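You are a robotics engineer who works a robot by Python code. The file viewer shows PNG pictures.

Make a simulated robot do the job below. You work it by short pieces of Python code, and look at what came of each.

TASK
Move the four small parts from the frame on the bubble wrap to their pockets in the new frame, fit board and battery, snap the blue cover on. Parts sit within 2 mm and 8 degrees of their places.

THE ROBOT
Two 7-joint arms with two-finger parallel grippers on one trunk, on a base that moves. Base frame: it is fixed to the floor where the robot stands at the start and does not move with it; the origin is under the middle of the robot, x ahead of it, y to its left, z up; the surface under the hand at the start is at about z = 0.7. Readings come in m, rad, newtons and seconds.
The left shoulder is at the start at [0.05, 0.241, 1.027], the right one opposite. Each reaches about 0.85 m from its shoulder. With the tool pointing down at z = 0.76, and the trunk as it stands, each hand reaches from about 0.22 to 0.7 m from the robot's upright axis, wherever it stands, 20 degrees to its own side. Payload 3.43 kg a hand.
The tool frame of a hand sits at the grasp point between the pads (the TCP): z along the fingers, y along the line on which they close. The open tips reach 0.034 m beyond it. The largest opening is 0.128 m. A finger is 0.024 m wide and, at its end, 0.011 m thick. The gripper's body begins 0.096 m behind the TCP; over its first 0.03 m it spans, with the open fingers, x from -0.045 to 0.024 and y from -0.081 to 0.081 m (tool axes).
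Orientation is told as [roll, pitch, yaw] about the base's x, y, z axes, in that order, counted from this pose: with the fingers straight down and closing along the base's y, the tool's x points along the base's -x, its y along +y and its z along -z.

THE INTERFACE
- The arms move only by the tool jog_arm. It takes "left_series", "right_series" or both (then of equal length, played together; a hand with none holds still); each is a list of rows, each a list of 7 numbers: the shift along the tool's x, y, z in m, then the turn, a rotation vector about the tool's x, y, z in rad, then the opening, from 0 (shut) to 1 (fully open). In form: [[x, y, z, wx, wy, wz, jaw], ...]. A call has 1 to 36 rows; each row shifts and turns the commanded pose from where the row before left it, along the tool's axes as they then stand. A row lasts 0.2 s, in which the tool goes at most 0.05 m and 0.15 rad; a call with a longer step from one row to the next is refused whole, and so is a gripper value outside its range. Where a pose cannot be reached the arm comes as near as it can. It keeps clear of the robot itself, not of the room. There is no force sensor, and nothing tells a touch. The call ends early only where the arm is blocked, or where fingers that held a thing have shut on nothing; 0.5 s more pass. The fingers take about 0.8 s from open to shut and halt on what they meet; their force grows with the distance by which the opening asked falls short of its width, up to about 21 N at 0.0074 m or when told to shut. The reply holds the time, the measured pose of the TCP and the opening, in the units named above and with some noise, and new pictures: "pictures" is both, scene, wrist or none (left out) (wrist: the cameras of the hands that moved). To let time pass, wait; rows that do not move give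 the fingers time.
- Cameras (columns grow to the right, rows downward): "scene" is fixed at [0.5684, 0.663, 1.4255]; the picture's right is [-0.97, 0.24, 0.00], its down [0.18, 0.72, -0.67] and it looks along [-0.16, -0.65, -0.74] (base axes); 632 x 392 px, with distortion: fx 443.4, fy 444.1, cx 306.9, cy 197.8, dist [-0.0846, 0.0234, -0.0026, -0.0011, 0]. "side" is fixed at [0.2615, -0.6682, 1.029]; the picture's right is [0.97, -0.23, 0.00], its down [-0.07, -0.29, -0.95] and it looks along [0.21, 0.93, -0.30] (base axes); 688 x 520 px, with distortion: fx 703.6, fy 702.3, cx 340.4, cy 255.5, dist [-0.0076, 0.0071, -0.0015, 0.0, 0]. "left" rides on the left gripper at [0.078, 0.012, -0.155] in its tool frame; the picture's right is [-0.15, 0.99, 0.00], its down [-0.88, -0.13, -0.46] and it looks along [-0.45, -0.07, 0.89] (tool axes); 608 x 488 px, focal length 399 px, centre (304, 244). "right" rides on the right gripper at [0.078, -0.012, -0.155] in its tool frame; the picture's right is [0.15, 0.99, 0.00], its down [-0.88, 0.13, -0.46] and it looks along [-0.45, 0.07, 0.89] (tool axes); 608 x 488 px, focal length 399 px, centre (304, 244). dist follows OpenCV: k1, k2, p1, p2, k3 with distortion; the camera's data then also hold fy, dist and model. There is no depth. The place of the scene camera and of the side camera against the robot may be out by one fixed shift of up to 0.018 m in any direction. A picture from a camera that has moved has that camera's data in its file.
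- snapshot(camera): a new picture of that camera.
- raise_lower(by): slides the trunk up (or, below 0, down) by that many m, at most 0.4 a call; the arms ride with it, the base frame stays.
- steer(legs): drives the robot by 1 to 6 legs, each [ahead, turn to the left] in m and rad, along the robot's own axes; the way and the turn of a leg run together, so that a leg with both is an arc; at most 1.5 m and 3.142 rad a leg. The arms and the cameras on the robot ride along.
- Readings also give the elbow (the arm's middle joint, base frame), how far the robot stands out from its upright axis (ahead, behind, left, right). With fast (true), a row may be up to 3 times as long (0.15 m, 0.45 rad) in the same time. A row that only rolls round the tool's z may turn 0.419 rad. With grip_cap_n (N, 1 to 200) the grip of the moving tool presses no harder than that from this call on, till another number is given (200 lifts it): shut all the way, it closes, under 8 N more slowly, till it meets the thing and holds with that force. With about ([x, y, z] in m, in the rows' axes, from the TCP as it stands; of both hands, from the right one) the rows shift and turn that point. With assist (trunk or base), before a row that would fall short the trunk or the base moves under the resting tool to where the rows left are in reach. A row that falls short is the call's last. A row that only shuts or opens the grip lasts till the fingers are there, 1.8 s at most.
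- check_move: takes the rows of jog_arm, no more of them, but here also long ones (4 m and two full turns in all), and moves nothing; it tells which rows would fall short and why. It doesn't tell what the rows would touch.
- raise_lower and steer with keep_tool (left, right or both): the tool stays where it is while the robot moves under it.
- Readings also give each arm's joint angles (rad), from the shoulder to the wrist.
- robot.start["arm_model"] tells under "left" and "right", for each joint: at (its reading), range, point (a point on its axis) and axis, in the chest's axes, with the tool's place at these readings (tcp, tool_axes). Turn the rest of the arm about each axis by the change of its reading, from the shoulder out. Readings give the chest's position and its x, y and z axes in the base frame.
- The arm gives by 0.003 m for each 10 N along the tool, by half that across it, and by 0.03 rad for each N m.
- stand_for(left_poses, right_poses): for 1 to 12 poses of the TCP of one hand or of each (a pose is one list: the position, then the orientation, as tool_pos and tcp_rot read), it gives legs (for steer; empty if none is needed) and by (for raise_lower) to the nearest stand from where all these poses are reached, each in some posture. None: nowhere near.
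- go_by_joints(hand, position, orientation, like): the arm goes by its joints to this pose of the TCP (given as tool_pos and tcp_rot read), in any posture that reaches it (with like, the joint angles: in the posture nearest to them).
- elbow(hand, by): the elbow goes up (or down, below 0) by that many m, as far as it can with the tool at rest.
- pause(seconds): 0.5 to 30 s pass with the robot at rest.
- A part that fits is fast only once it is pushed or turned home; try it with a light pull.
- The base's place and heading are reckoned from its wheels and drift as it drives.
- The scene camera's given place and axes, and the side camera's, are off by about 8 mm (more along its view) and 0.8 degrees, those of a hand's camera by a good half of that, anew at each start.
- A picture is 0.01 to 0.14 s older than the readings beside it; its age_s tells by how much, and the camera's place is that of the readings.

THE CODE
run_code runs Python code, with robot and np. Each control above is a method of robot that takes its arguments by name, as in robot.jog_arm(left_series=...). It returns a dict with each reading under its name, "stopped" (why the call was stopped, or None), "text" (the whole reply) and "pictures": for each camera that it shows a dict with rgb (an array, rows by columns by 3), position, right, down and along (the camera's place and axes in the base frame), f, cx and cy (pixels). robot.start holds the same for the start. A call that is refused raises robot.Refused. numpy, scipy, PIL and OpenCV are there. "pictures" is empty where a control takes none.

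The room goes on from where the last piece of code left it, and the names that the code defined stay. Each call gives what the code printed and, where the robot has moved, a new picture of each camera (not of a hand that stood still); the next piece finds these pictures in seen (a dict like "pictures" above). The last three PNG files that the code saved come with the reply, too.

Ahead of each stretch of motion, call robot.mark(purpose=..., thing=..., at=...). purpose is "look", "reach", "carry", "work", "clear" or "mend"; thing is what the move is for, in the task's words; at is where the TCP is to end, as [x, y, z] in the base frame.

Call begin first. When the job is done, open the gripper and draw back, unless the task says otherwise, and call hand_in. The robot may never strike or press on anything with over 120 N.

Request:
begin()

```text
The code runs in /workdir/runs/start0.
time: 0.0
left_tool_pos: [0.4273, 0.4232, 0.9848]
left_tcp_rot: [-0.001, -0.001, 0.002]
left_finger_gap: 0.128
left_joint angles: [-0.384, 2.182, 0.52, 1.559, 2.131, -1.628, 0.279]
left_elbow: [0.135, 0.4909, 1.1946]
right_tool_pos: [0.4387, 0.0409, 0.9429]
right_tcp_rot: [0.0, 0.0, -0.001]
right_finger_gap: 0.1281
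right_joint angles: [1.93, 0.063, -1.553, 1.339, -1.229, 1.689, -1.843]
right_elbow: [0.339, -0.2408, 1.1366]
trunk travel left (down, up): [-0.198, 0.203]
robot x, y, heading: [-0.0039, 0.0009, -0.003]
stands out: [0.484, 0.28, 0.559, 0.299]
chest position: [0.001, 0.0007, 1.0265]
chest axes: [[1.0, 0.0, 0.0], [0.0, 1.0, 0.0], [0.0, 0.0, 1.0]]
at 0 s; pictures: scene, right, left, side
```

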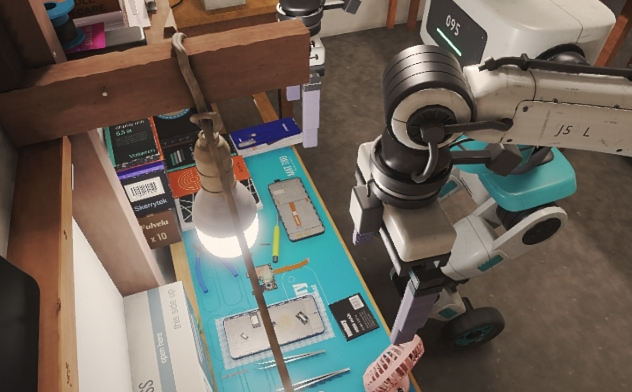

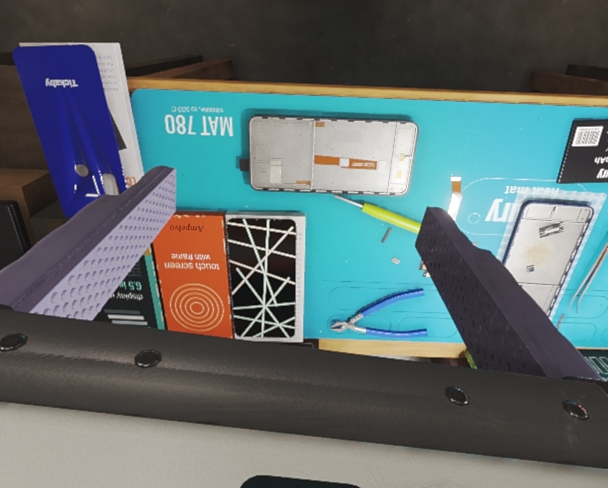

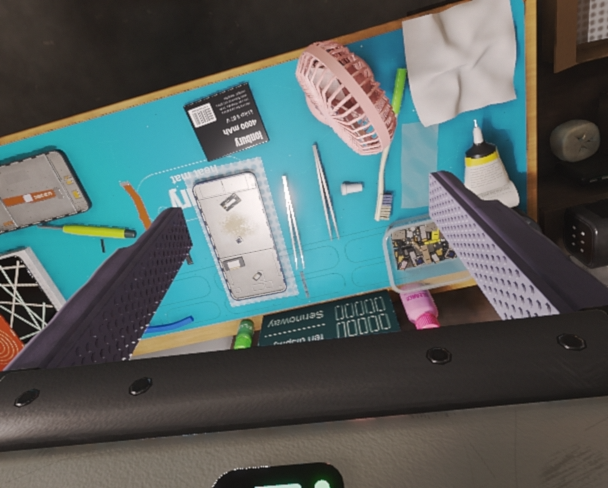

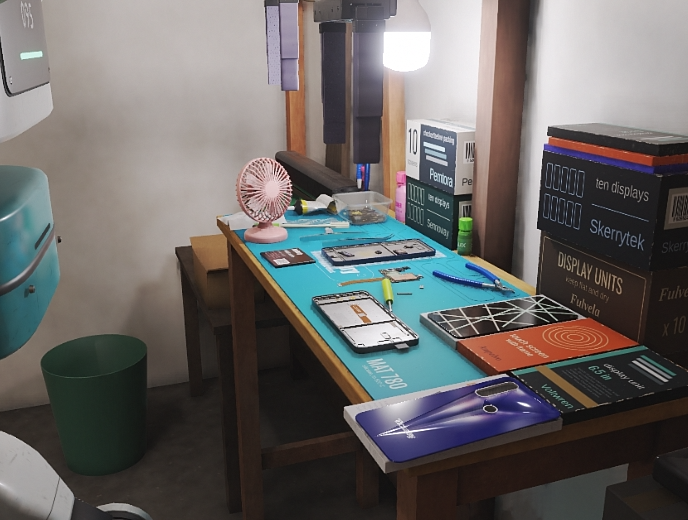

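```python
import numpy as np, cv2, os
from PIL import Image
S=robot.start
print(S.keys())
for k,v in S.items():
    if k not in('pictures','text'): print(k,v)
for c,p in S['pictures'].items():
    print(c,{k:(v if k!='rgb' else v.shape) for k,v in p.items()})
def crop(p,box,s,name):
    a=p['rgb'] if isinstance(p,dict) else p
    x0,y0,x1,y1=box
    im=cv2.resize(a[y0:y1,x0:x1],None,fx=s,fy=s,interpolation=cv2.INTER_CUBIC)
    Image.fromarray(im).save(name)
P=S['pictures']
crop(P['right'],(220,90,460,230),5,'a.png')
crop(P['left'],(100,60,340,320),4,'b.png')
crop(P['side'],(230,200,590,490),3,'c.png')
print(os.getcwd(), os.listdir('.'))
```

```text
dict_keys(['stopped', 'text', 'time', 'left_tool_pos', 'left_tcp_rot', 'left_finger_gap', 'left_joint angles', 'left_elbow', 'right_tool_pos', 'right_tcp_rot', 'right_finger_gap', 'right_joint angles', 'right_elbow', 'trunk travel left (down, up)', 'robot x, y, heading', 'stands out', 'chest position', 'chest axes', 'pictures', 'arm_model'])
stopped None
time 0.0
left_tool_pos [0.4273, 0.4232, 0.9848]
left_tcp_rot [-0.001, -0.001, 0.002]
left_finger_gap 0.128
left_joint angles [-0.384, 2.182, 0.52, 1.559, 2.131, -1.628, 0.279]
left_elbow [0.135, 0.4909, 1.1946]
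right_tool_pos [0.4387, 0.0409, 0.9429]
right_tcp_rot [0.0, 0.0, -0.001]
right_finger_gap 0.1281
right_joint angles [1.93, 0.063, -1.553, 1.339, -1.229, 1.689, -1.843]
right_elbow [0.339, -0.2408, 1.1366]
trunk travel left (down, up) [-0.198, 0.203]
robot x, y, heading [-0.0039, 0.0009, -0.003]
stands out [0.484, 0.28, 0.559, 0.299]
chest position [0.001, 0.0007, 1.0265]
chest axes [[1.0, 0.0, 0.0], [0.0, 1.0, 0.0], [0.0, 0.0, 1.0]]
arm_model {'left': {'at': [-0.38415, 2.18131, 0.51958, 1.5584, 2.13122, -1.62892, 0.2796], 'range': [[-1.15192, 2.96706], [-0.40143, 2.56563], [-2.56563, 2.56563], [0.03491, 2.51327], [-2.86234, 2.86234], [-2.00713, 2.00713], [-3.00197, 3.00197]], 'point': [[0.05, 0.1767, 0.0], [0.05, 0.2411, 0.0], [0.07, 0.3174, 0.0494], [0.1357, 0.4895, 0.1658], [0.2319, 0.4796, 0.182], [0.4277, 0.4236, 0.194], [0.4278, 0.4236, 0.139]], 'axis': [[0.0, -1.0, 0.0], [0.9271, 0.0, -0.3747], [-0.2148, -0.8194, -0.5315], [0.1938, 0.4976, -0.8455], [-0.9598, 0.2744, -0.0585], [-0.2749, -0.9615, -0.0002], [-0.0004, -0.0001, 1.0]], 'slides': [False, False, False, False, False, False, False], 'tcp': [0.4278, 0.4236, -0.042], 'tool_axes': [[-1.0, -0.0011, -0.0004], [-0.0011, 1.0, 0.0001], [0.0004, 0.0001, -1.0]]}, 'right': {'at': [1.93103, 0.06301, -1.55334, 1.33814, -1.22836, 1.6893, -1.84237], 'range': [[-1.15192, 2.96706], [-0.40143, 2.56563], [-2.56563, 2.56563], [0.03491, 2.51327], [-2.86234, 2.86234], [-2.00713, 2.00713], [-3.00197, 3.00197]], 'point': [[0.05, -0.1768, 0.0], [0.05, -0.2412, 0.0], [0.1369, -0.247, 0.0327], [0.3406, -0.2407, 0.1098], [0.3841, -0.1547, 0.1279], [0.4385, 0.0404, 0.1521], [0.4385, 0.0404, 0.0971]], 'axis': [[0.0, -1.0, 0.0], [0.3525, 0.0, -0.9358], [0.9339, -0.0629, 0.3518], [-0.3535, -0.0174, 0.9353], [0.2666, 0.9565, 0.1186], [-0.9633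, 0.2685, 0.0], [0.0001, 0.0003, -1.0]], 'slides': [False, False, False, False, False, False, False], 'tcp': [0.4385, 0.0405, -0.0839], 'tool_axes': [[-1.0, 0.0002, -0.0001], [0.0002, 1.0, 0.0003], [0.0001, 0.0003, -1.0]]}}
scene {'position': array([0.5684, 0.663 , 1.4255]), 'right': array([-0.9703,  0.2418,  0.    ]), 'down': array([ 0.1796,  0.7208, -0.6694]), 'along': array([-0.1619, -0.6496, -0.7429]), 'f': 443.4, 'cx': 306.9, 'cy': 197.8, 'fy': 444.1, 'dist': array([-0.0846,  0.0234, -0.0026, -0.0011,  0.    ]), 'model': 'radial', 'age_s': 0.085, 'rgb': (392, 632, 3)}
right {'position': array([0.3623, 0.029 , 1.0981]), 'right': array([-1.463e-01,  9.893e-01,  4.000e-04]), 'down': array([0.8805, 0.13  , 0.4559]), 'along': array([ 0.451 ,  0.067 , -0.8901]), 'f': 399.0, 'cx': 304.0, 'cy': 244.0, 'age_s': 0.105, 'rgb': (488, 608, 3)}
left {'position': array([0.351 , 0.4351, 1.1401]), 'right': array([ 0.1445,  0.9895, -0.0014]), 'down': array([ 0.8807, -0.128 ,  0.4561]), 'along': array([ 0.4511, -0.0671, -0.8899]), 'f': 399.0, 'cx': 304.0, 'cy': 244.0, 'age_s': 0.092, 'rgb': (488, 608, 3)}
side {'position': array([ 0.2615, -0.6682,  1.029 ]), 'right': array([ 0.9743, -0.2253,  0.    ]), 'down': array([-0.0674, -0.2916, -0.9541]), 'along': array([ 0.2149,  0.9296, -0.2993]), 'f': 703.6, 'cx': 340.4, 'cy': 255.5, 'fy': 702.3, 'dist': array([-0.0076,  0.0071, -0.0015,  0.    ,  0.    ]), 'model': 'radial', 'age_s': 0.083, 'rgb': (520, 688, 3)}
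/workdir/runs/start0 ['now.json', '.link', '.new', 'a.png', '.mark', 'c.png', '.shown', 'printed.txt', 'pics', 'b.png']
at 0 s; pictures: a.png, b.png, c.png
```

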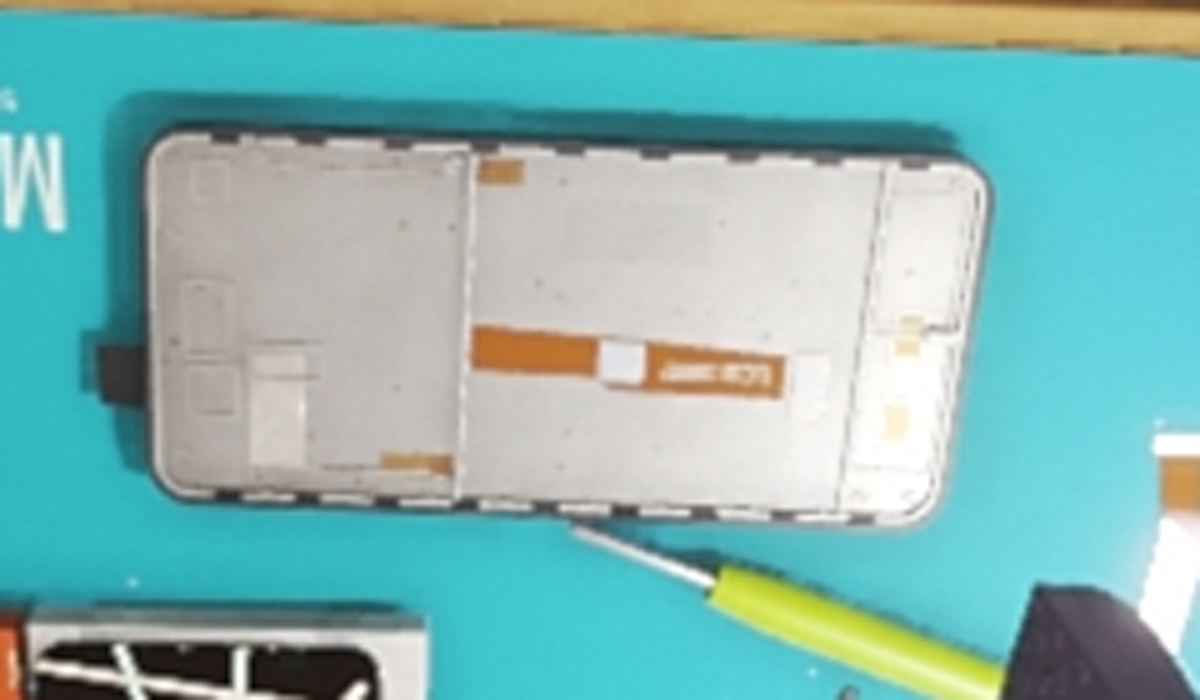

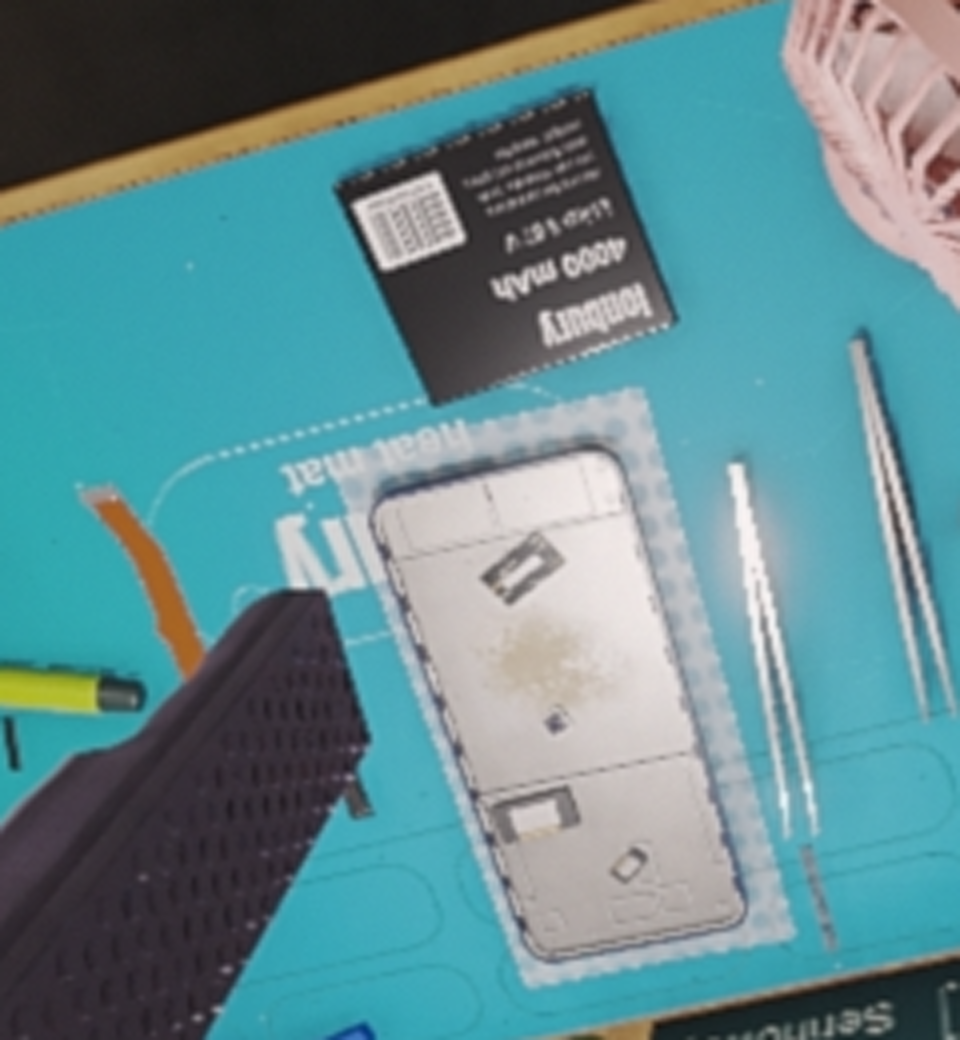

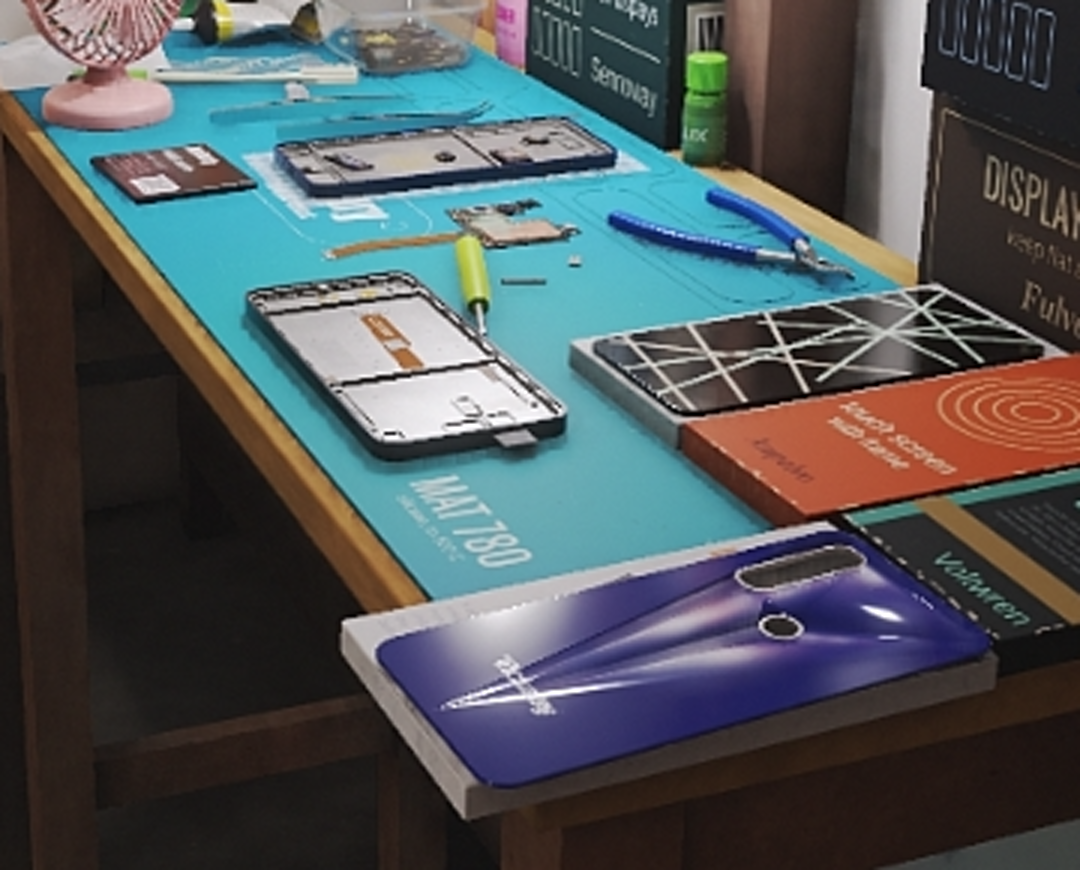

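```python
def KD(p):
    K=np.array([[p['f'],0,p['cx']],[0,p.get('fy',p['f']),p['cy']],[0,0,1.]])
    D=np.array(p.get('dist',np.zeros(5)),float)
    return K,D
def RC(p): return np.array([p['right'],p['down'],p['along']],float)
def ray(p,uv):
    K,D=KD(p)
    n=cv2.undistortPoints(np.array([[uv]],float),K,D)[0,0]
    d=RC(p).T@np.array([n[0],n[1],1.]); return np.array(p['position'],float),d/np.linalg.norm(d)
def onz(p,uv,z):
    o,d=ray(p,uv); return o+d*(z-o[2])/d[2]
def proj(p,X):
    X=np.atleast_2d(X).astype(float); K,D=KD(p)
    Xc=(X-p['position'])@RC(p).T
    return cv2.projectPoints(Xc,np.zeros(3),np.zeros(3),K,D)[0][:,0]
def tri(*obs):
    A=np.zeros((3,3));b=np.zeros(3)
    for p,uv in obs:
        o,d=ray(p,uv);M=np.eye(3)-np.outer(d,d);A+=M;b+=M@o
    X=np.linalg.solve(A,b)
    return X.round(4),[np.round(proj(p,X)[0]-uv,1).tolist() for p,uv in obs]
def snap(cam,n=1):
    ps=[]
    for i in range(n):
        r=robot.snapshot(camera=cam); ps.append(r['pictures'][cam])
    p=dict(ps[-1]); p['rgb']=np.mean([q['rgb'].astype(np.float32) for q in ps],0).round().astype(np.uint8)
    for k in('position','right','down','along'): p[k]=np.mean([q[k] for q in ps],0)
    p['all']=ps; p['r']=r
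    return p
r=robot.snapshot(camera='right'); print(r.keys()); print(r['text'])
A0={c:snap(c,6) for c in('scene','side','left','right')}
for c in ('left','right'):
    print(np.array([q['position'] for q in A0[c]['all']]), np.array([q['along'] for q in A0[c]['all']]))
print(A0['right']['r']['text'])
crop(A0['scene'],(180,100,420,392),4,'a.png')
crop(A0['right'],(400,100,608,350),5,'b.png')
crop(A0['right'],(0,20,200,240),5,'c.png')
```

```text
dict_keys(['stopped', 'text', 'taken', 'pictures'])
taken
[[0.351  0.4351 1.1401]
 [0.351  0.4351 1.1401]
 [0.351  0.4351 1.1401]
 [0.351  0.4351 1.1401]
 [0.351  0.4351 1.1401]
 [0.351  0.4351 1.1401]] [[ 0.4511 -0.0671 -0.8899]
 [ 0.4511 -0.0671 -0.8899]
 [ 0.4511 -0.0671 -0.8899]
 [ 0.4511 -0.0671 -0.8899]
 [ 0.4511 -0.0671 -0.8899]
 [ 0.4511 -0.0671 -0.8899]]
[[0.3623 0.029  1.0981]
 [0.3623 0.029  1.0981]
 [0.3623 0.029  1.0981]
 [0.3623 0.029  1.0981]
 [0.3623 0.029  1.0981]
 [0.3623 0.029  1.0981]] [[ 0.451   0.067  -0.8901]
 [ 0.451   0.067  -0.8901]
 [ 0.451   0.067  -0.8901]
 [ 0.451   0.067  -0.8901]
 [ 0.451   0.067  -0.8901]
 [ 0.451   0.067  -0.8901]]
taken
at 0 s; pictures: a.png, b.png, c.png
```

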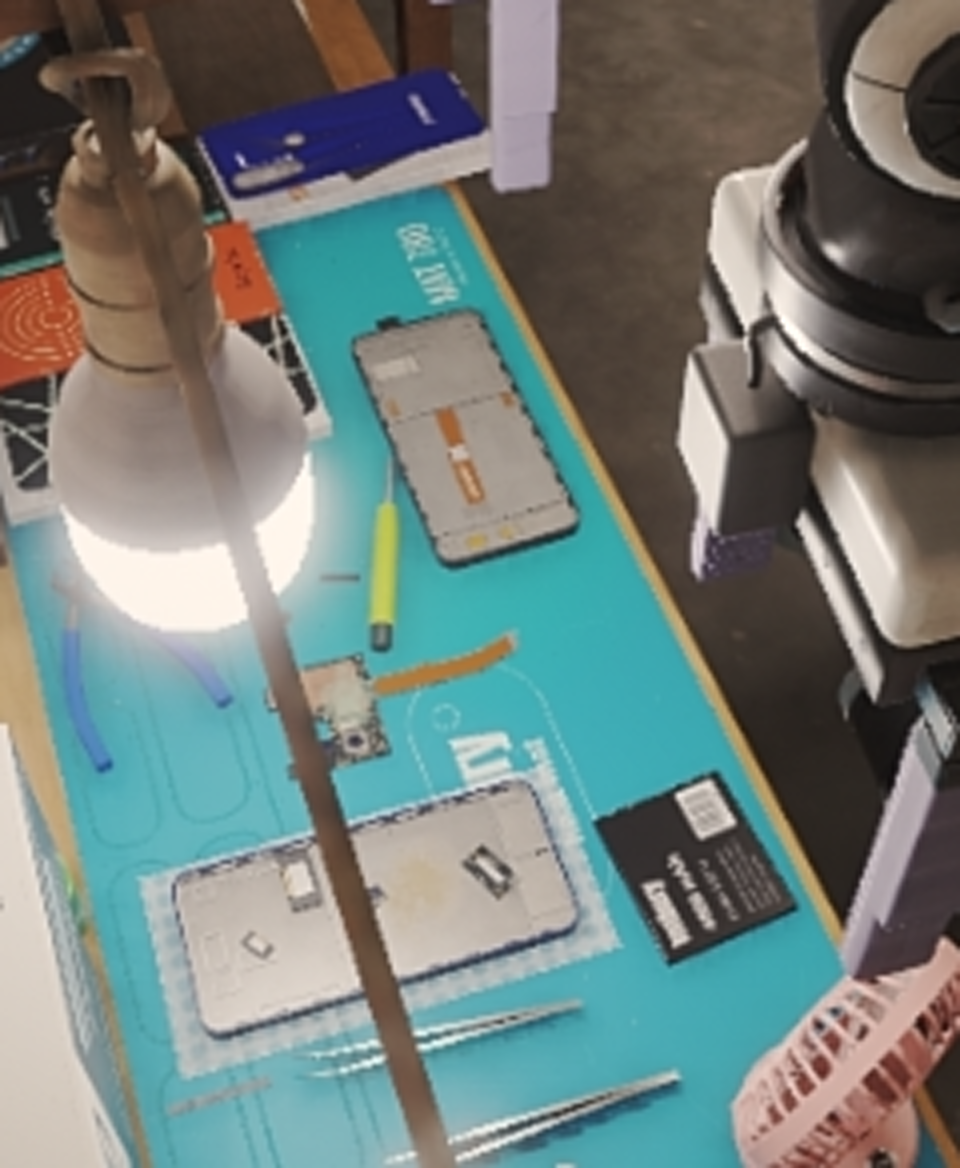

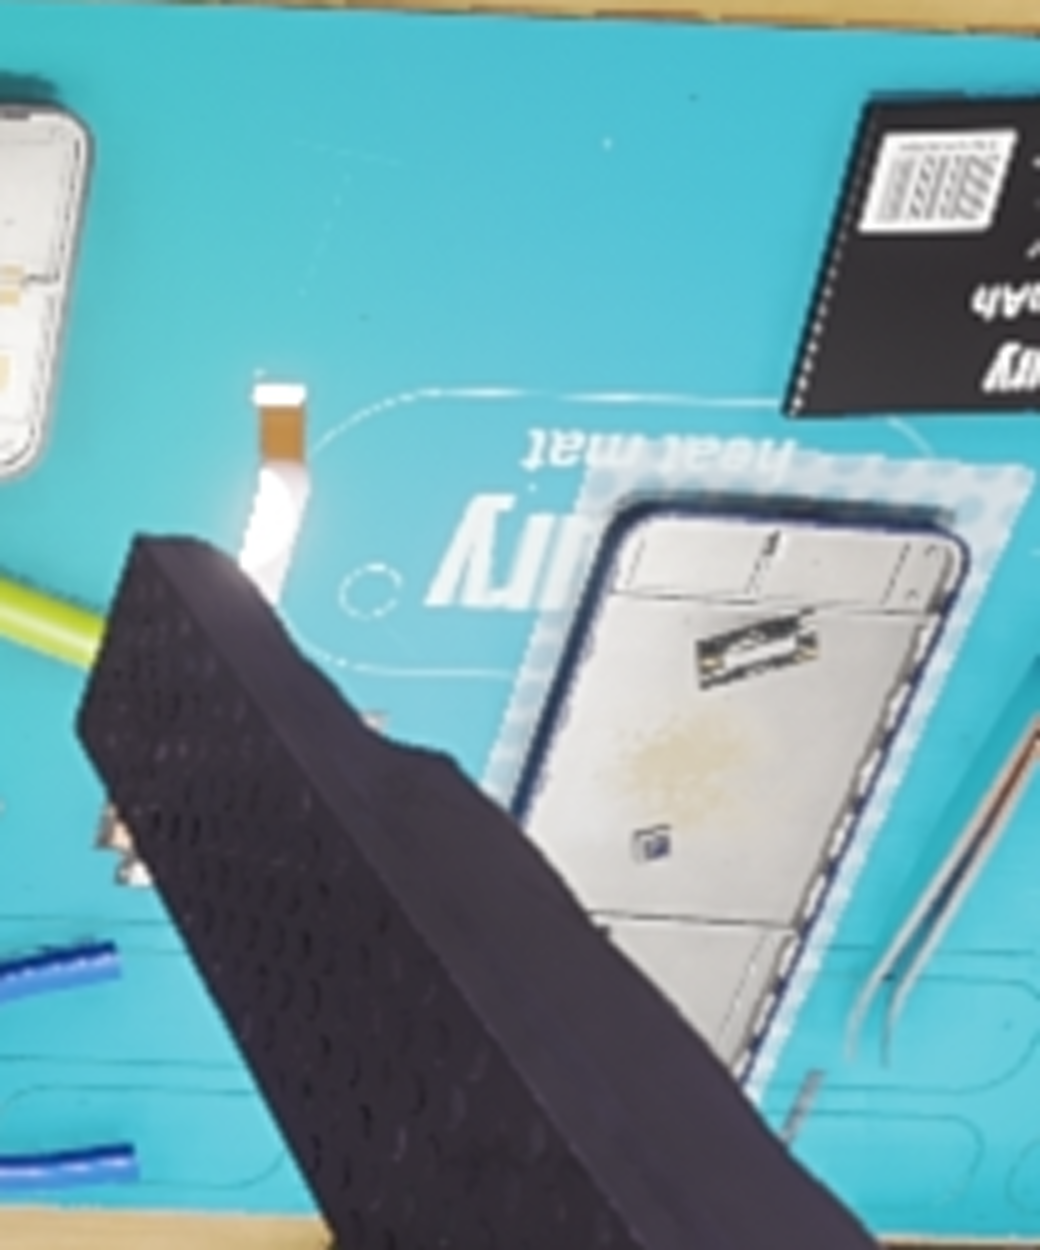

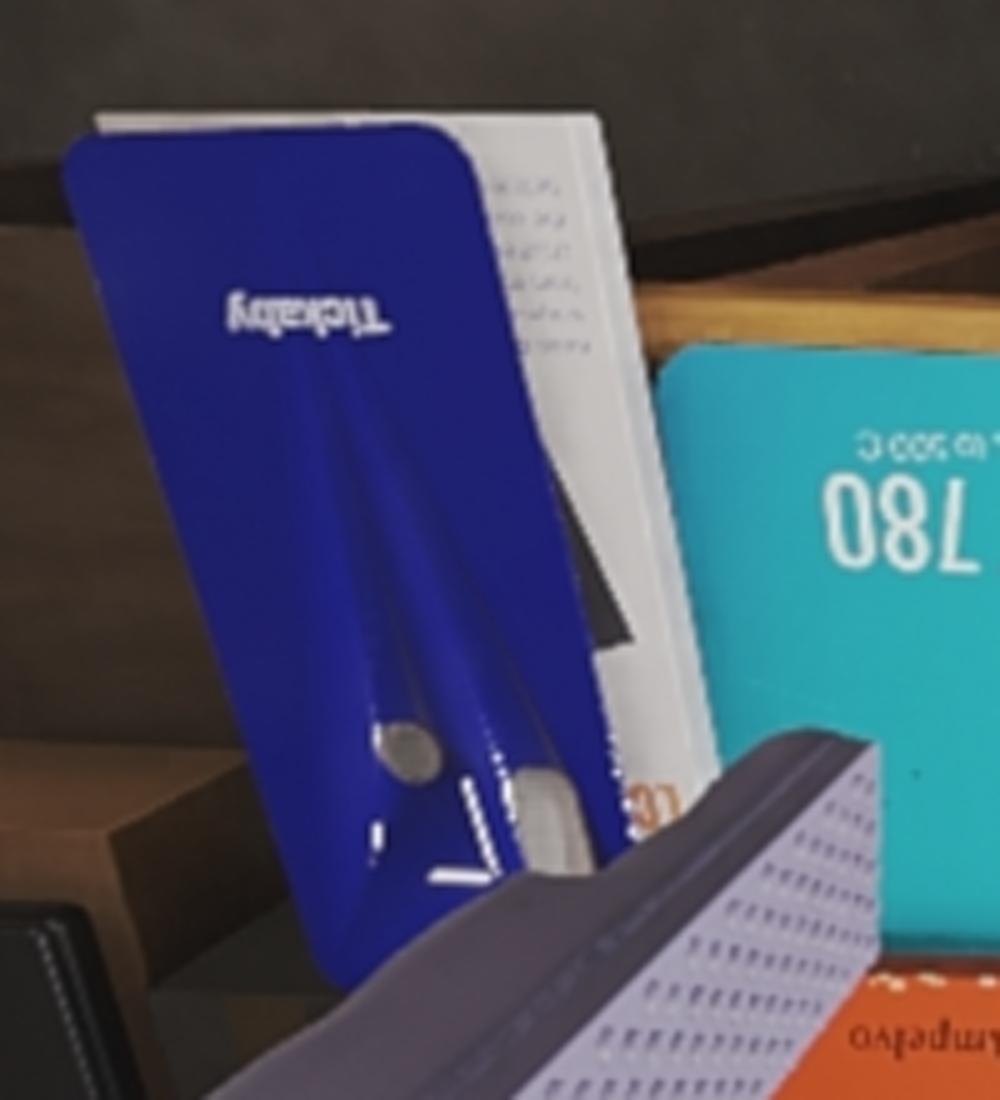

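```python
R_,L_,Sc,Si=A0['right'],A0['left'],A0['scene'],A0['side']
print('batt corner',tri((R_,(573.6,120)),(L_,(183.75,106.25))),tri((R_,(573.6,120)),(L_,(183.75,106.25)),(Sc,(359.5,292.5))))
print('speck',tri((R_,(521.4,128.6)),(L_,(147.5,126.5))),tri((R_,(521.4,128.6)),(L_,(147.5,126.5)),(Sc,(344.25,276.5))))
print('flex',tri((R_,(456,178.6)),(L_,(124.5,183.75))),tri((R_,(456,178.6)),(L_,(124.5,183.75)),(Sc,(307.75,260)),(Si,(339.3,284.7))))
print('bulb',tri((Sc,(227,225)),(Si,(400,35))))
print('bulb bottom',tri((Sc,(229,240)),(Si,(400,71))))
def ortho(p,z,xr,yr,res=0.0005,grid=0.05,name=None,lab=True):
    # picture: right = +y, down = +x
    xs=np.arange(xr[0],xr[1],res)+res/2; ys=np.arange(yr[0],yr[1],res)+res/2
    Y,X=np.meshgrid(ys,xs); W=np.stack([X,Y,np.full_like(X,z)],-1).reshape(-1,3)
    K,D=KD(p); C=(W-p['position'])@RC(p).T; a=C[:,0]/C[:,2]; b=C[:,1]/C[:,2]; r2=a*a+b*b
    k=1+D[0]*r2+D[1]*r2*r2; a2=a*k+2*D[2]*a*b+D[3]*(r2+2*a*a); b2=b*k+D[2]*(r2+2*b*b)+2*D[3]*a*b
    u=(K[0,0]*a2+K[0,2]-.5).reshape(X.shape).astype(np.float32); v=(K[1,1]*b2+K[1,2]-.5).reshape(X.shape).astype(np.float32)
    im=cv2.remap(p['rgb'],u,v,cv2.INTER_CUBIC)
    if grid:
        im=im.copy(); ov=im.copy()
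        for x in np.arange(np.ceil(xr[0]/grid-1e-6)*grid,xr[1],grid):
            j=int(round((x-xr[0])/res)); cv2.line(ov,(0,j),(im.shape[1],j),(255,255,0),1)
        for y in np.arange(np.ceil(yr[0]/grid-1e-6)*grid,yr[1],grid):
            j=int(round((y-yr[0])/res)); cv2.line(ov,(j,0),(j,im.shape[0]),(255,255,0),1)
        im=cv2.addWeighted(im,.65,ov,.35,0)
        for x in np.arange(np.ceil(xr[0]/grid-1e-6)*grid,xr[1],grid):
            j=int(round((x-xr[0])/res)); cv2.putText(im,'%.3f'%x,(2,j-2),0,.4,(255,0,0),1)
        for y in np.arange(np.ceil(yr[0]/grid-1e-6)*grid,yr[1],grid):
            j=int(round((y-yr[0])/res)); cv2.putText(im,'%.3f'%y,(j+2,12),0,.4,(255,0,0),1)
    if name: Image.fromarray(im).save(name)
    return im
```

```text
batt corner (array([0.3938, 0.2992, 0.6972]), [[-0.4, 1.1], [-0.2, -1.0]]) (array([0.3876, 0.295 , 0.7129]), [[8.5, -3.4], [-10.2, -4.4], [-4.9, 4.4]])
speck (array([0.4091, 0.2535, 0.6947]), [[-0.2, 0.7], [-0.2, -0.7]]) (array([0.4027, 0.2512, 0.7081]), [[6.9, -3.5], [-8.6, -4.0], [-4.7, 3.4]])
flex (array([0.468 , 0.2059, 0.6944]), [[-0.2, 0.7], [-0.1, -0.6]]) (array([0.4603, 0.2026, 0.7091]), [[4.1, -2.6], [-10.6, -2.6], [-4.2, 4.7], [-0.8, -1.1]])
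bulb (array([0.5806, 0.335 , 1.0291]), [[0.2, 0.0], [0.1, -0.0]])
bulb bottom (array([0.5802, 0.3207, 0.9808]), [[2.3, 0.4], [2.0, -0.5]])
at 0 s; pictures: none, as the robot has not moved
```

```python
ortho(R_,0.70,(0.30,0.75),(-0.25,0.45),0.0006,name='a.png')
ortho(L_,0.70,(0.30,0.75),(0.05,0.65),0.0005,name='b.png')
ortho(Sc,0.70,(0.30,0.75),(-0.25,0.55),0.0007,name='c.png');
```

```text
at 0 s; pictures: a.png, b.png, c.png
```

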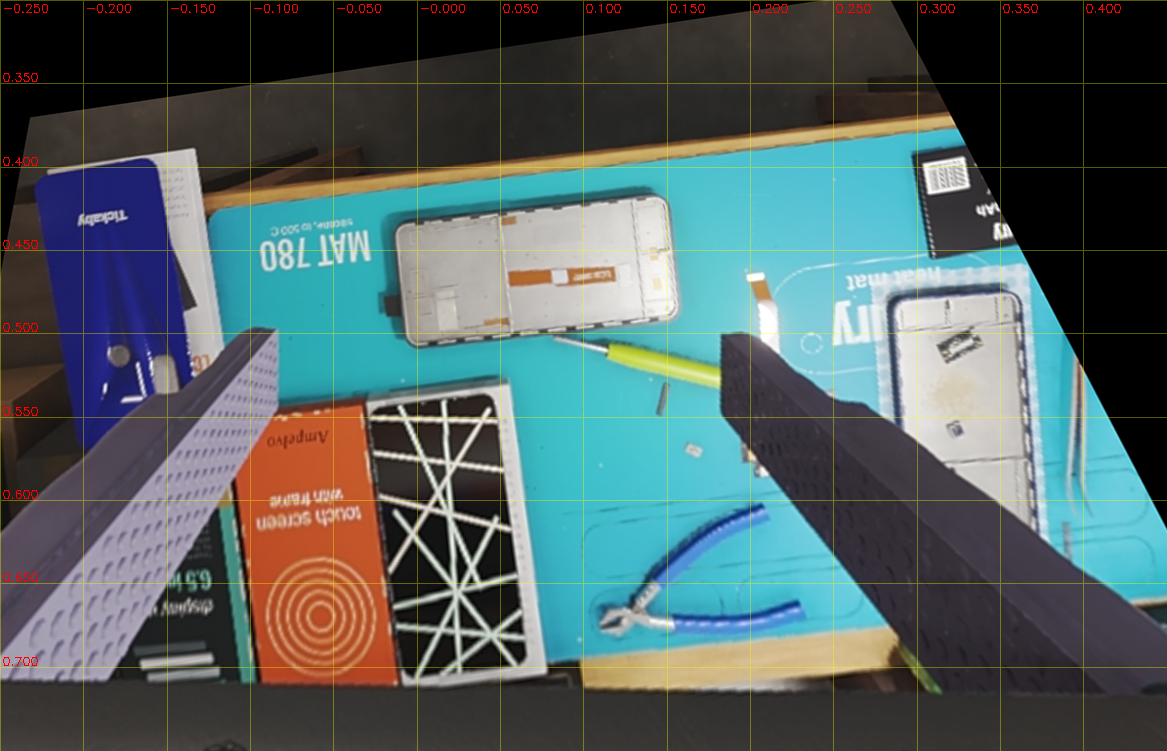

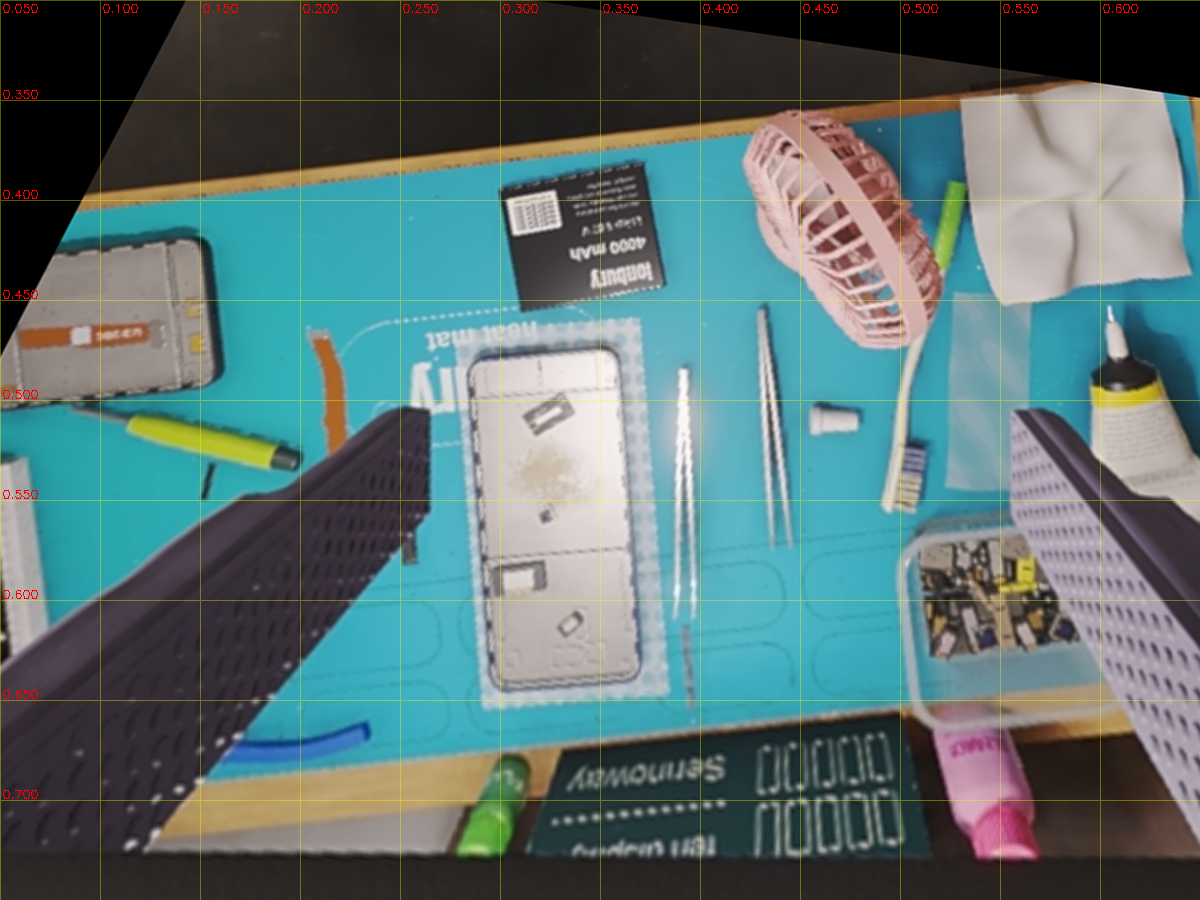

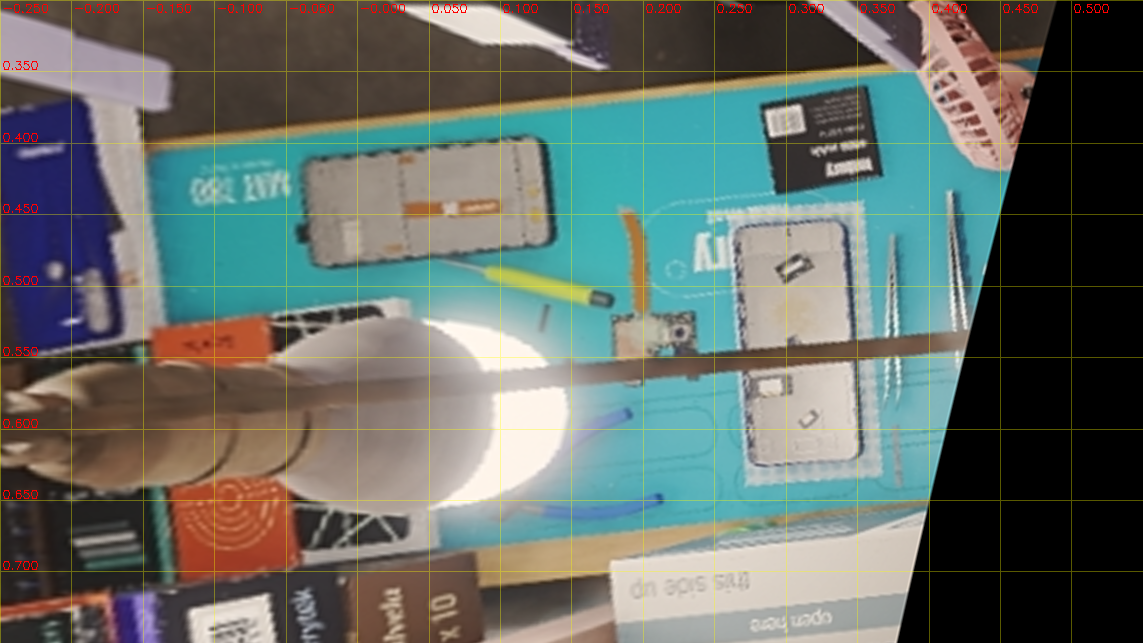

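```python
crop(Si,(230,0,570,260),4,'a.png')
crop(Sc,(0,0,632,392),2,'b.png')
crop(Si,(300,230,460,360),8,'c.png')
```

```text
at 0 s; pictures: a.png, b.png, c.png
```

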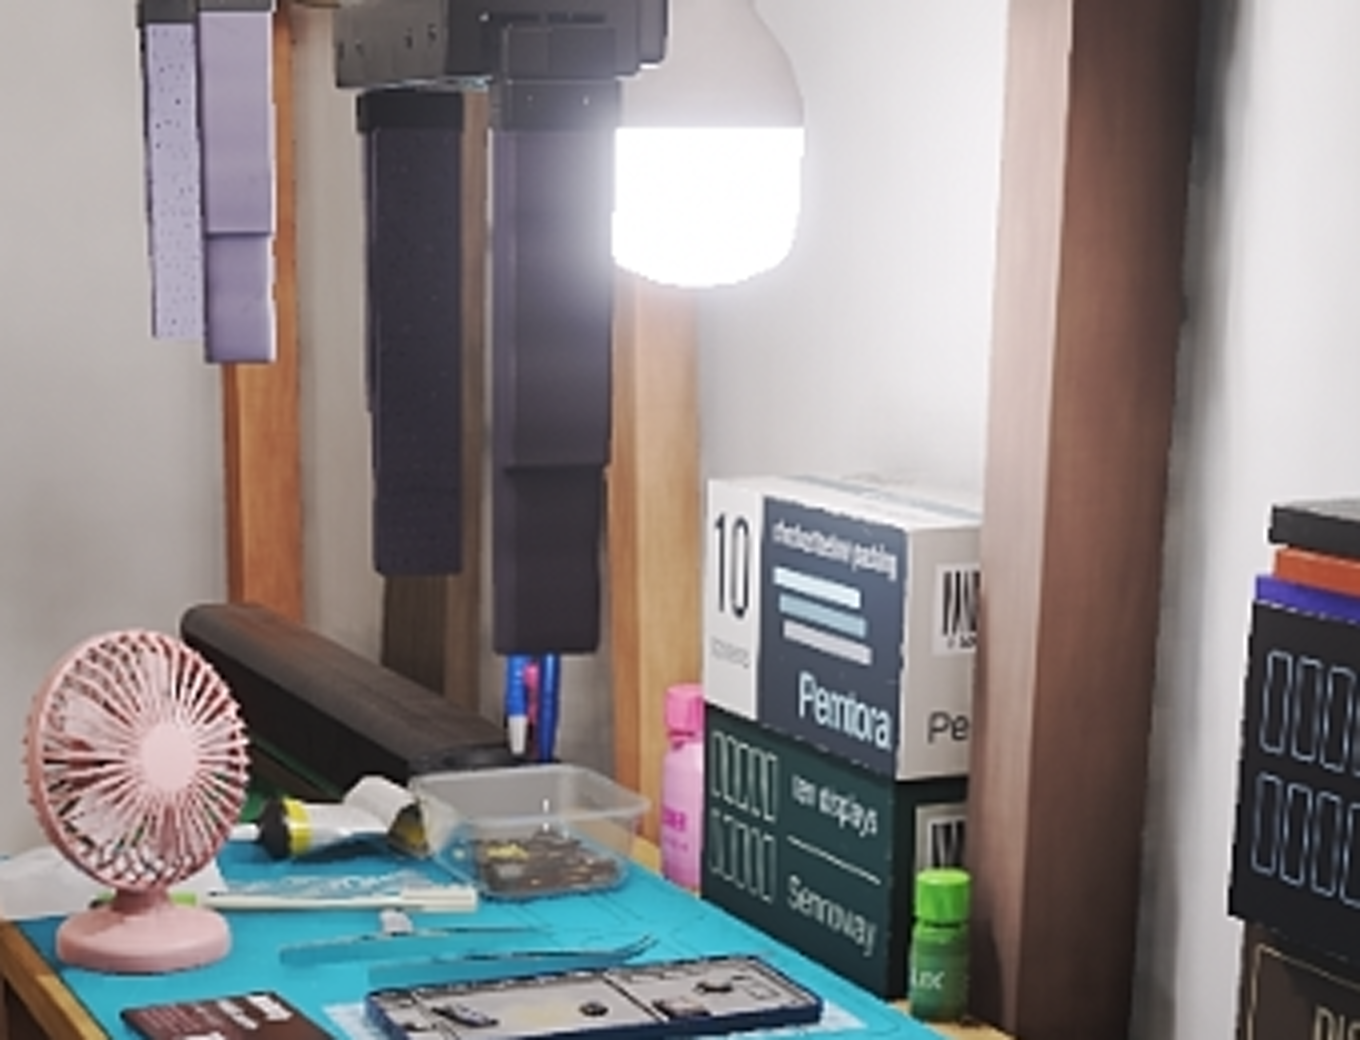

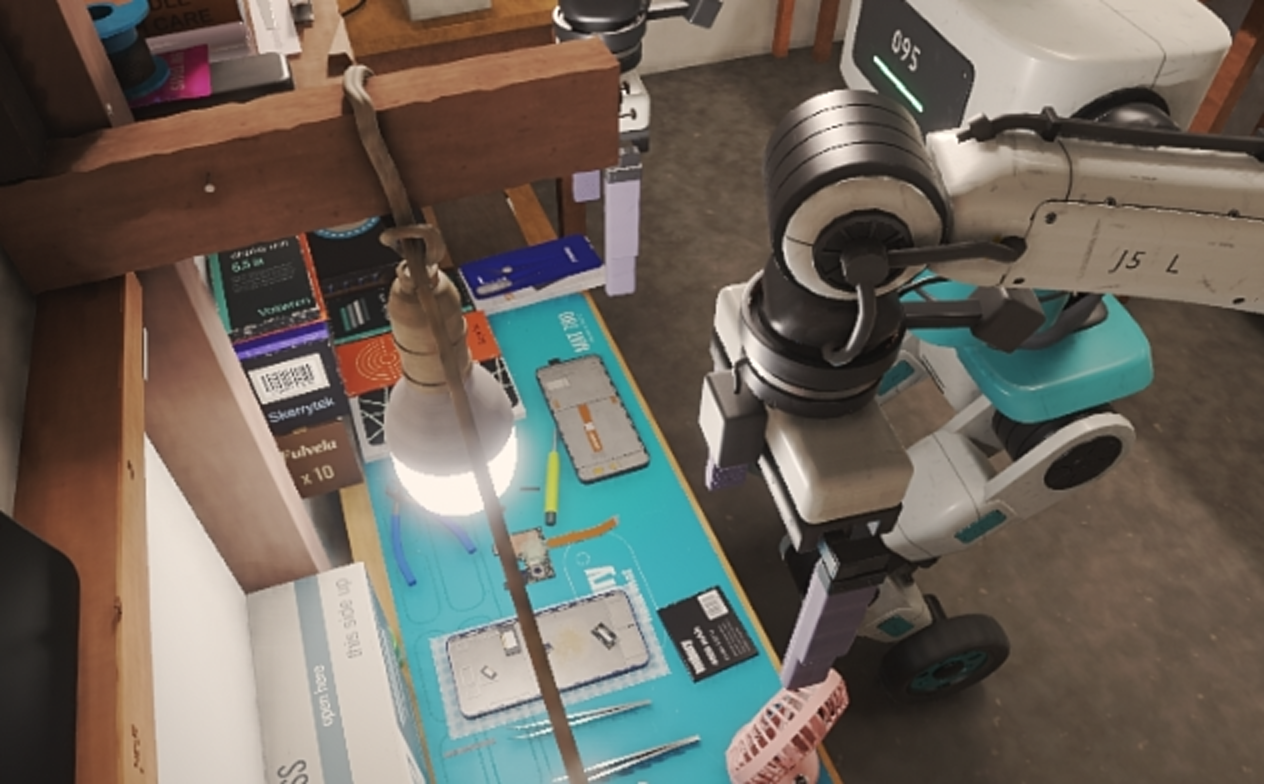

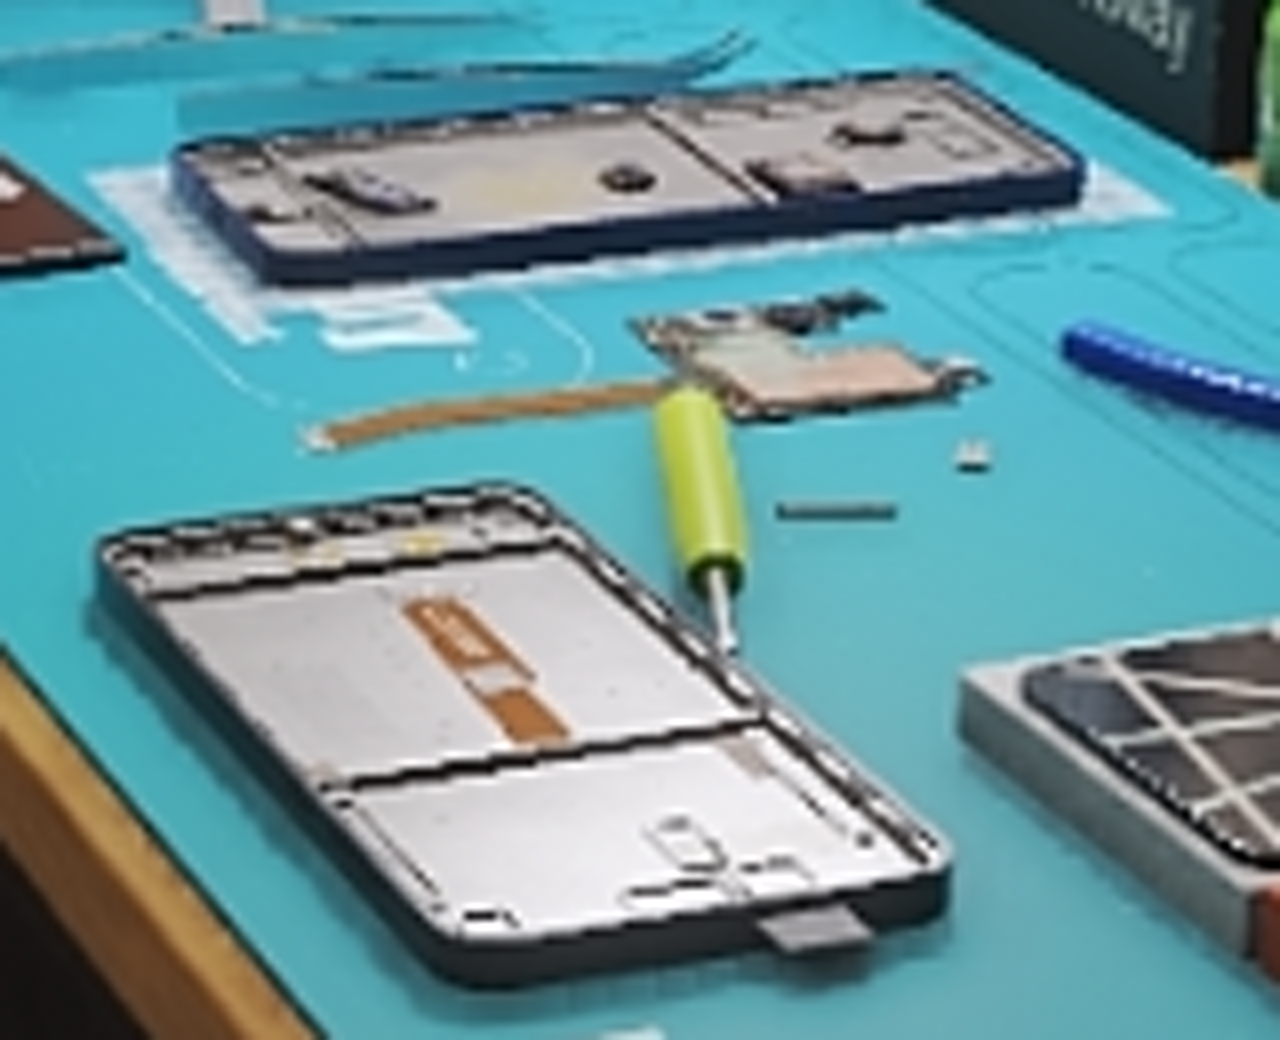

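```python
from scipy.optimize import least_squares
from scipy.spatial.transform import Rotation as Rot
def cc(o,s): return lambda u,v:(o[0]+u/s,o[1]+v/s)
rb=cc((400,100),5); ra=cc((220,90),5); lb=cc((100,60),4); sb=cc((180,100),4); s8=cc((300,230),8); s3=cc((230,200),3); s4=cc((230,0),4)
OB={'A':dict(right=(573.6,120),left=lb(335,185),scene=sb(718,770),side=s3(135,198)),
'B':dict(right=rb(790,415),left=lb(432,405),scene=sb(596,820),side=s8(124,252)),
'C':dict(left=lb(679,320),scene=sb(671,963),side=s3(207,143)),
'D':dict(left=lb(592,92),scene=sb(798,908),side=s3(90,159)),
'speck':dict(right=(521.4,128.6),left=(147.5,126.5),scene=sb(657,706)),
'flex':dict(right=(456,178.6),left=(124.5,183.75),scene=sb(511,640),side=s8(316,438)),
'R':dict(right=rb(371,590),scene=sb(446,717),side=s8(490,362)),
'b1':dict(right=rb(1034,467),left=lb(642,390),scene=sb(622,945),side=s8(88,175)),
'b2':dict(right=rb(585,452),left=lb(328,458),side=s8(252,345)),
'b3':dict(left=lb(530,987),scene=sb(138,877),side=s8(1178,210)),
'b4':dict(left=lb(796,935),scene=sb(185,1078)),
'p1':dict(right=rb(118,960),scene=sb(226,703),side=s8(1068,342)),
'p2':dict(right=rb(135,1163),scene=sb(104,768),left=(193,319)),
'wb':dict(right=(395.5,261),side=s8(973,455)),
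'ws':dict(right=ra(622,363),scene=sb(459,453),side=s8(492,678),left=(27,199)),
'tab':dict(right=ra(98,372),scene=sb(386,318),side=s8(828,945)),
}
FIX=[('side',s4(554,654),(0.4387,-0.0341,0.9089)),('side',s4(420,575),(0.4387,0.1049,0.9089)),('side',s4(240,361),(0.4273,0.3482,0.9508)),
('scene',sb(522,188),(0.4387,0.1159,0.9089)),('scene',(401.7,343),(0.4273,0.4982,0.9508))]
cams=['scene','side','left','right']; names=list(OB)
def adj(p,d):
    q=dict(p); R=Rot.from_rotvec(d[3:]).as_matrix()
    q['position']=p['position']+d[:3]
    for k in('right','down','along'): q[k]=R@p[k]
    return q
X0=np.array([tri(*[(A0[c],uv) for c,uv in OB[n].items()])[0] for n in names])
def res(v):
    C={c:adj(A0[c],v[6*i:6*i+6]) for i,c in enumerate(cams)}; X=v[24:].reshape(-1,3); r=[]
    for n,x in zip(names,X):
        for c,uv in OB[n].items(): r+=list((proj(C[c],x)[0]-uv)/0.7)
    for c,uv,x in FIX: r+=list((proj(C[c],np.array(x))[0]-uv)/1.5)
    for i,c in enumerate(cams):
        s=(0.014,0.012) if i<2 else (0.003,0.006)
        r+=list(v[6*i:6*i+3]/s[0])+list(v[6*i+3:6*i+6]/s[1])
    return np.array(r)
sol=least_squares(res,np.r_[np.zeros(24),X0.ravel()],loss='soft_l1')
print(sol.x[:24].reshape(4,6).round(4)); print(np.sqrt(np.mean(sol.fun**2)))
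for n,x in zip(names,sol.x[24:].reshape(-1,3)): print(n,x.round(4))
DC={c:sol.x[6*i:6*i+6] for i,c in enumerate(cams)}
C0={c:adj(A0[c],DC[c]) for c in cams}
Sc2,Si2=C0['scene'],C0['side']
print('bulb seam centre',tri((Sc2,sb(181,450)),(Si2,s4(703,128))))
print('bulb bottom z', [ (lambda o,d:o+d*(y-o[1])/d[1])(*ray(Si2,s4(700,287))) for y in(0.32,0.35)])
print('bulb right', [ (lambda o,d:o+d*(y-o[1])/d[1])(*ray(Si2,s4(804,128))) for y in(0.32,0.35)])
print('box corner',tri((Sc2,(363/2,563/2)),(Si2,s4(907,528))))
print('fan top',tri((C0['left'],(345,90)),(Si2,s4(135,630))))
for uv in[(618/2,168/2),(618/2,62/2),(600/2,40/2),(400/2,208/2),(40/2,290/2),(360/2,75/2)]:
    o,d=ray(Sc2,uv); print(uv,[(o+d*(y-o[1])/d[1]).round(3) for y in(0.30,0.33,0.36)])
```

```text
[[ 0.0061  0.0065 -0.0115  0.0017 -0.0057  0.0092]
 [ 0.0022 -0.0016 -0.006   0.0041  0.0056 -0.0025]
 [-0.0028 -0.0009  0.0033 -0.0033 -0.0002 -0.0024]
 [-0.      0.0009  0.0013  0.0002 -0.0003  0.0058]]
0.6086433810865726
A [0.3911 0.2972 0.7043]
B [0.4522 0.3084 0.7052]
C [0.4391 0.381  0.706 ]
D [0.3785 0.3698 0.7052]
speck [0.4065 0.2522 0.7004]
flex [0.4648 0.2048 0.7022]
R [0.5044 0.2388 0.7016]
b1 [0.4565 0.3667 0.7021]
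b2 [0.4673 0.2729 0.6983]
b3 [0.6525 0.2888 0.703 ]
b4 [0.6435 0.3816 0.7037]
p1 [0.6025 0.2102 0.7065]
p2 [0.6619 0.232  0.7057]
wb [0.5687 0.1675 0.7034]
ws [0.4648 0.087  0.7053]
tab [ 0.483 -0.017  0.706]
bulb seam centre (array([0.5925, 0.3328, 1.029 ]), [[-1.0, -0.3], [-0.8, 0.3]])
bulb bottom z [array([0.58954528, 0.32      , 0.97508745]), array([0.59942182, 0.35      , 0.97363665])]
bulb right [array([0.62700137, 0.32      , 1.02908682]), array([0.63801323, 0.35      , 1.02927278])]
box corner (array([0.6716, 0.319 , 0.8866]), [[-0.2, -0.1], [-0.3, 0.1]])
fan top (array([0.3918, 0.4565, 0.838 ]), [[0.1, 10.9], [-4.6, 0.6]])
(309.0, 84.0) [array([0.485, 0.3  , 1.16 ]), array([0.492, 0.33 , 1.181]), array([0.5  , 0.36 , 1.201])]
(309.0, 31.0) [array([0.485, 0.3  , 1.217]), array([0.492, 0.33 , 1.233]), array([0.5  , 0.36 , 1.249])]
(300.0, 20.0) [array([0.493, 0.3  , 1.229]), array([0.5  , 0.33 , 1.244]), array([0.506, 0.36 , 1.259])]
(200.0, 104.0) [array([0.595, 0.3  , 1.155]), array([0.593, 0.33 , 1.176]), array([0.591, 0.36 , 1.197])]
(20.0, 145.0) [array([0.772, 0.3  , 1.141]), array([0.756, 0.33 , 1.163]), array([0.74 , 0.36 , 1.185])]
(180.0, 37.5) [array([0.599, 0.3  , 1.226]), array([0.597, 0.33 , 1.241]), array([0.595, 0.36 , 1.257])]
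at 0 s; pictures: none, as the robot has not moved
```

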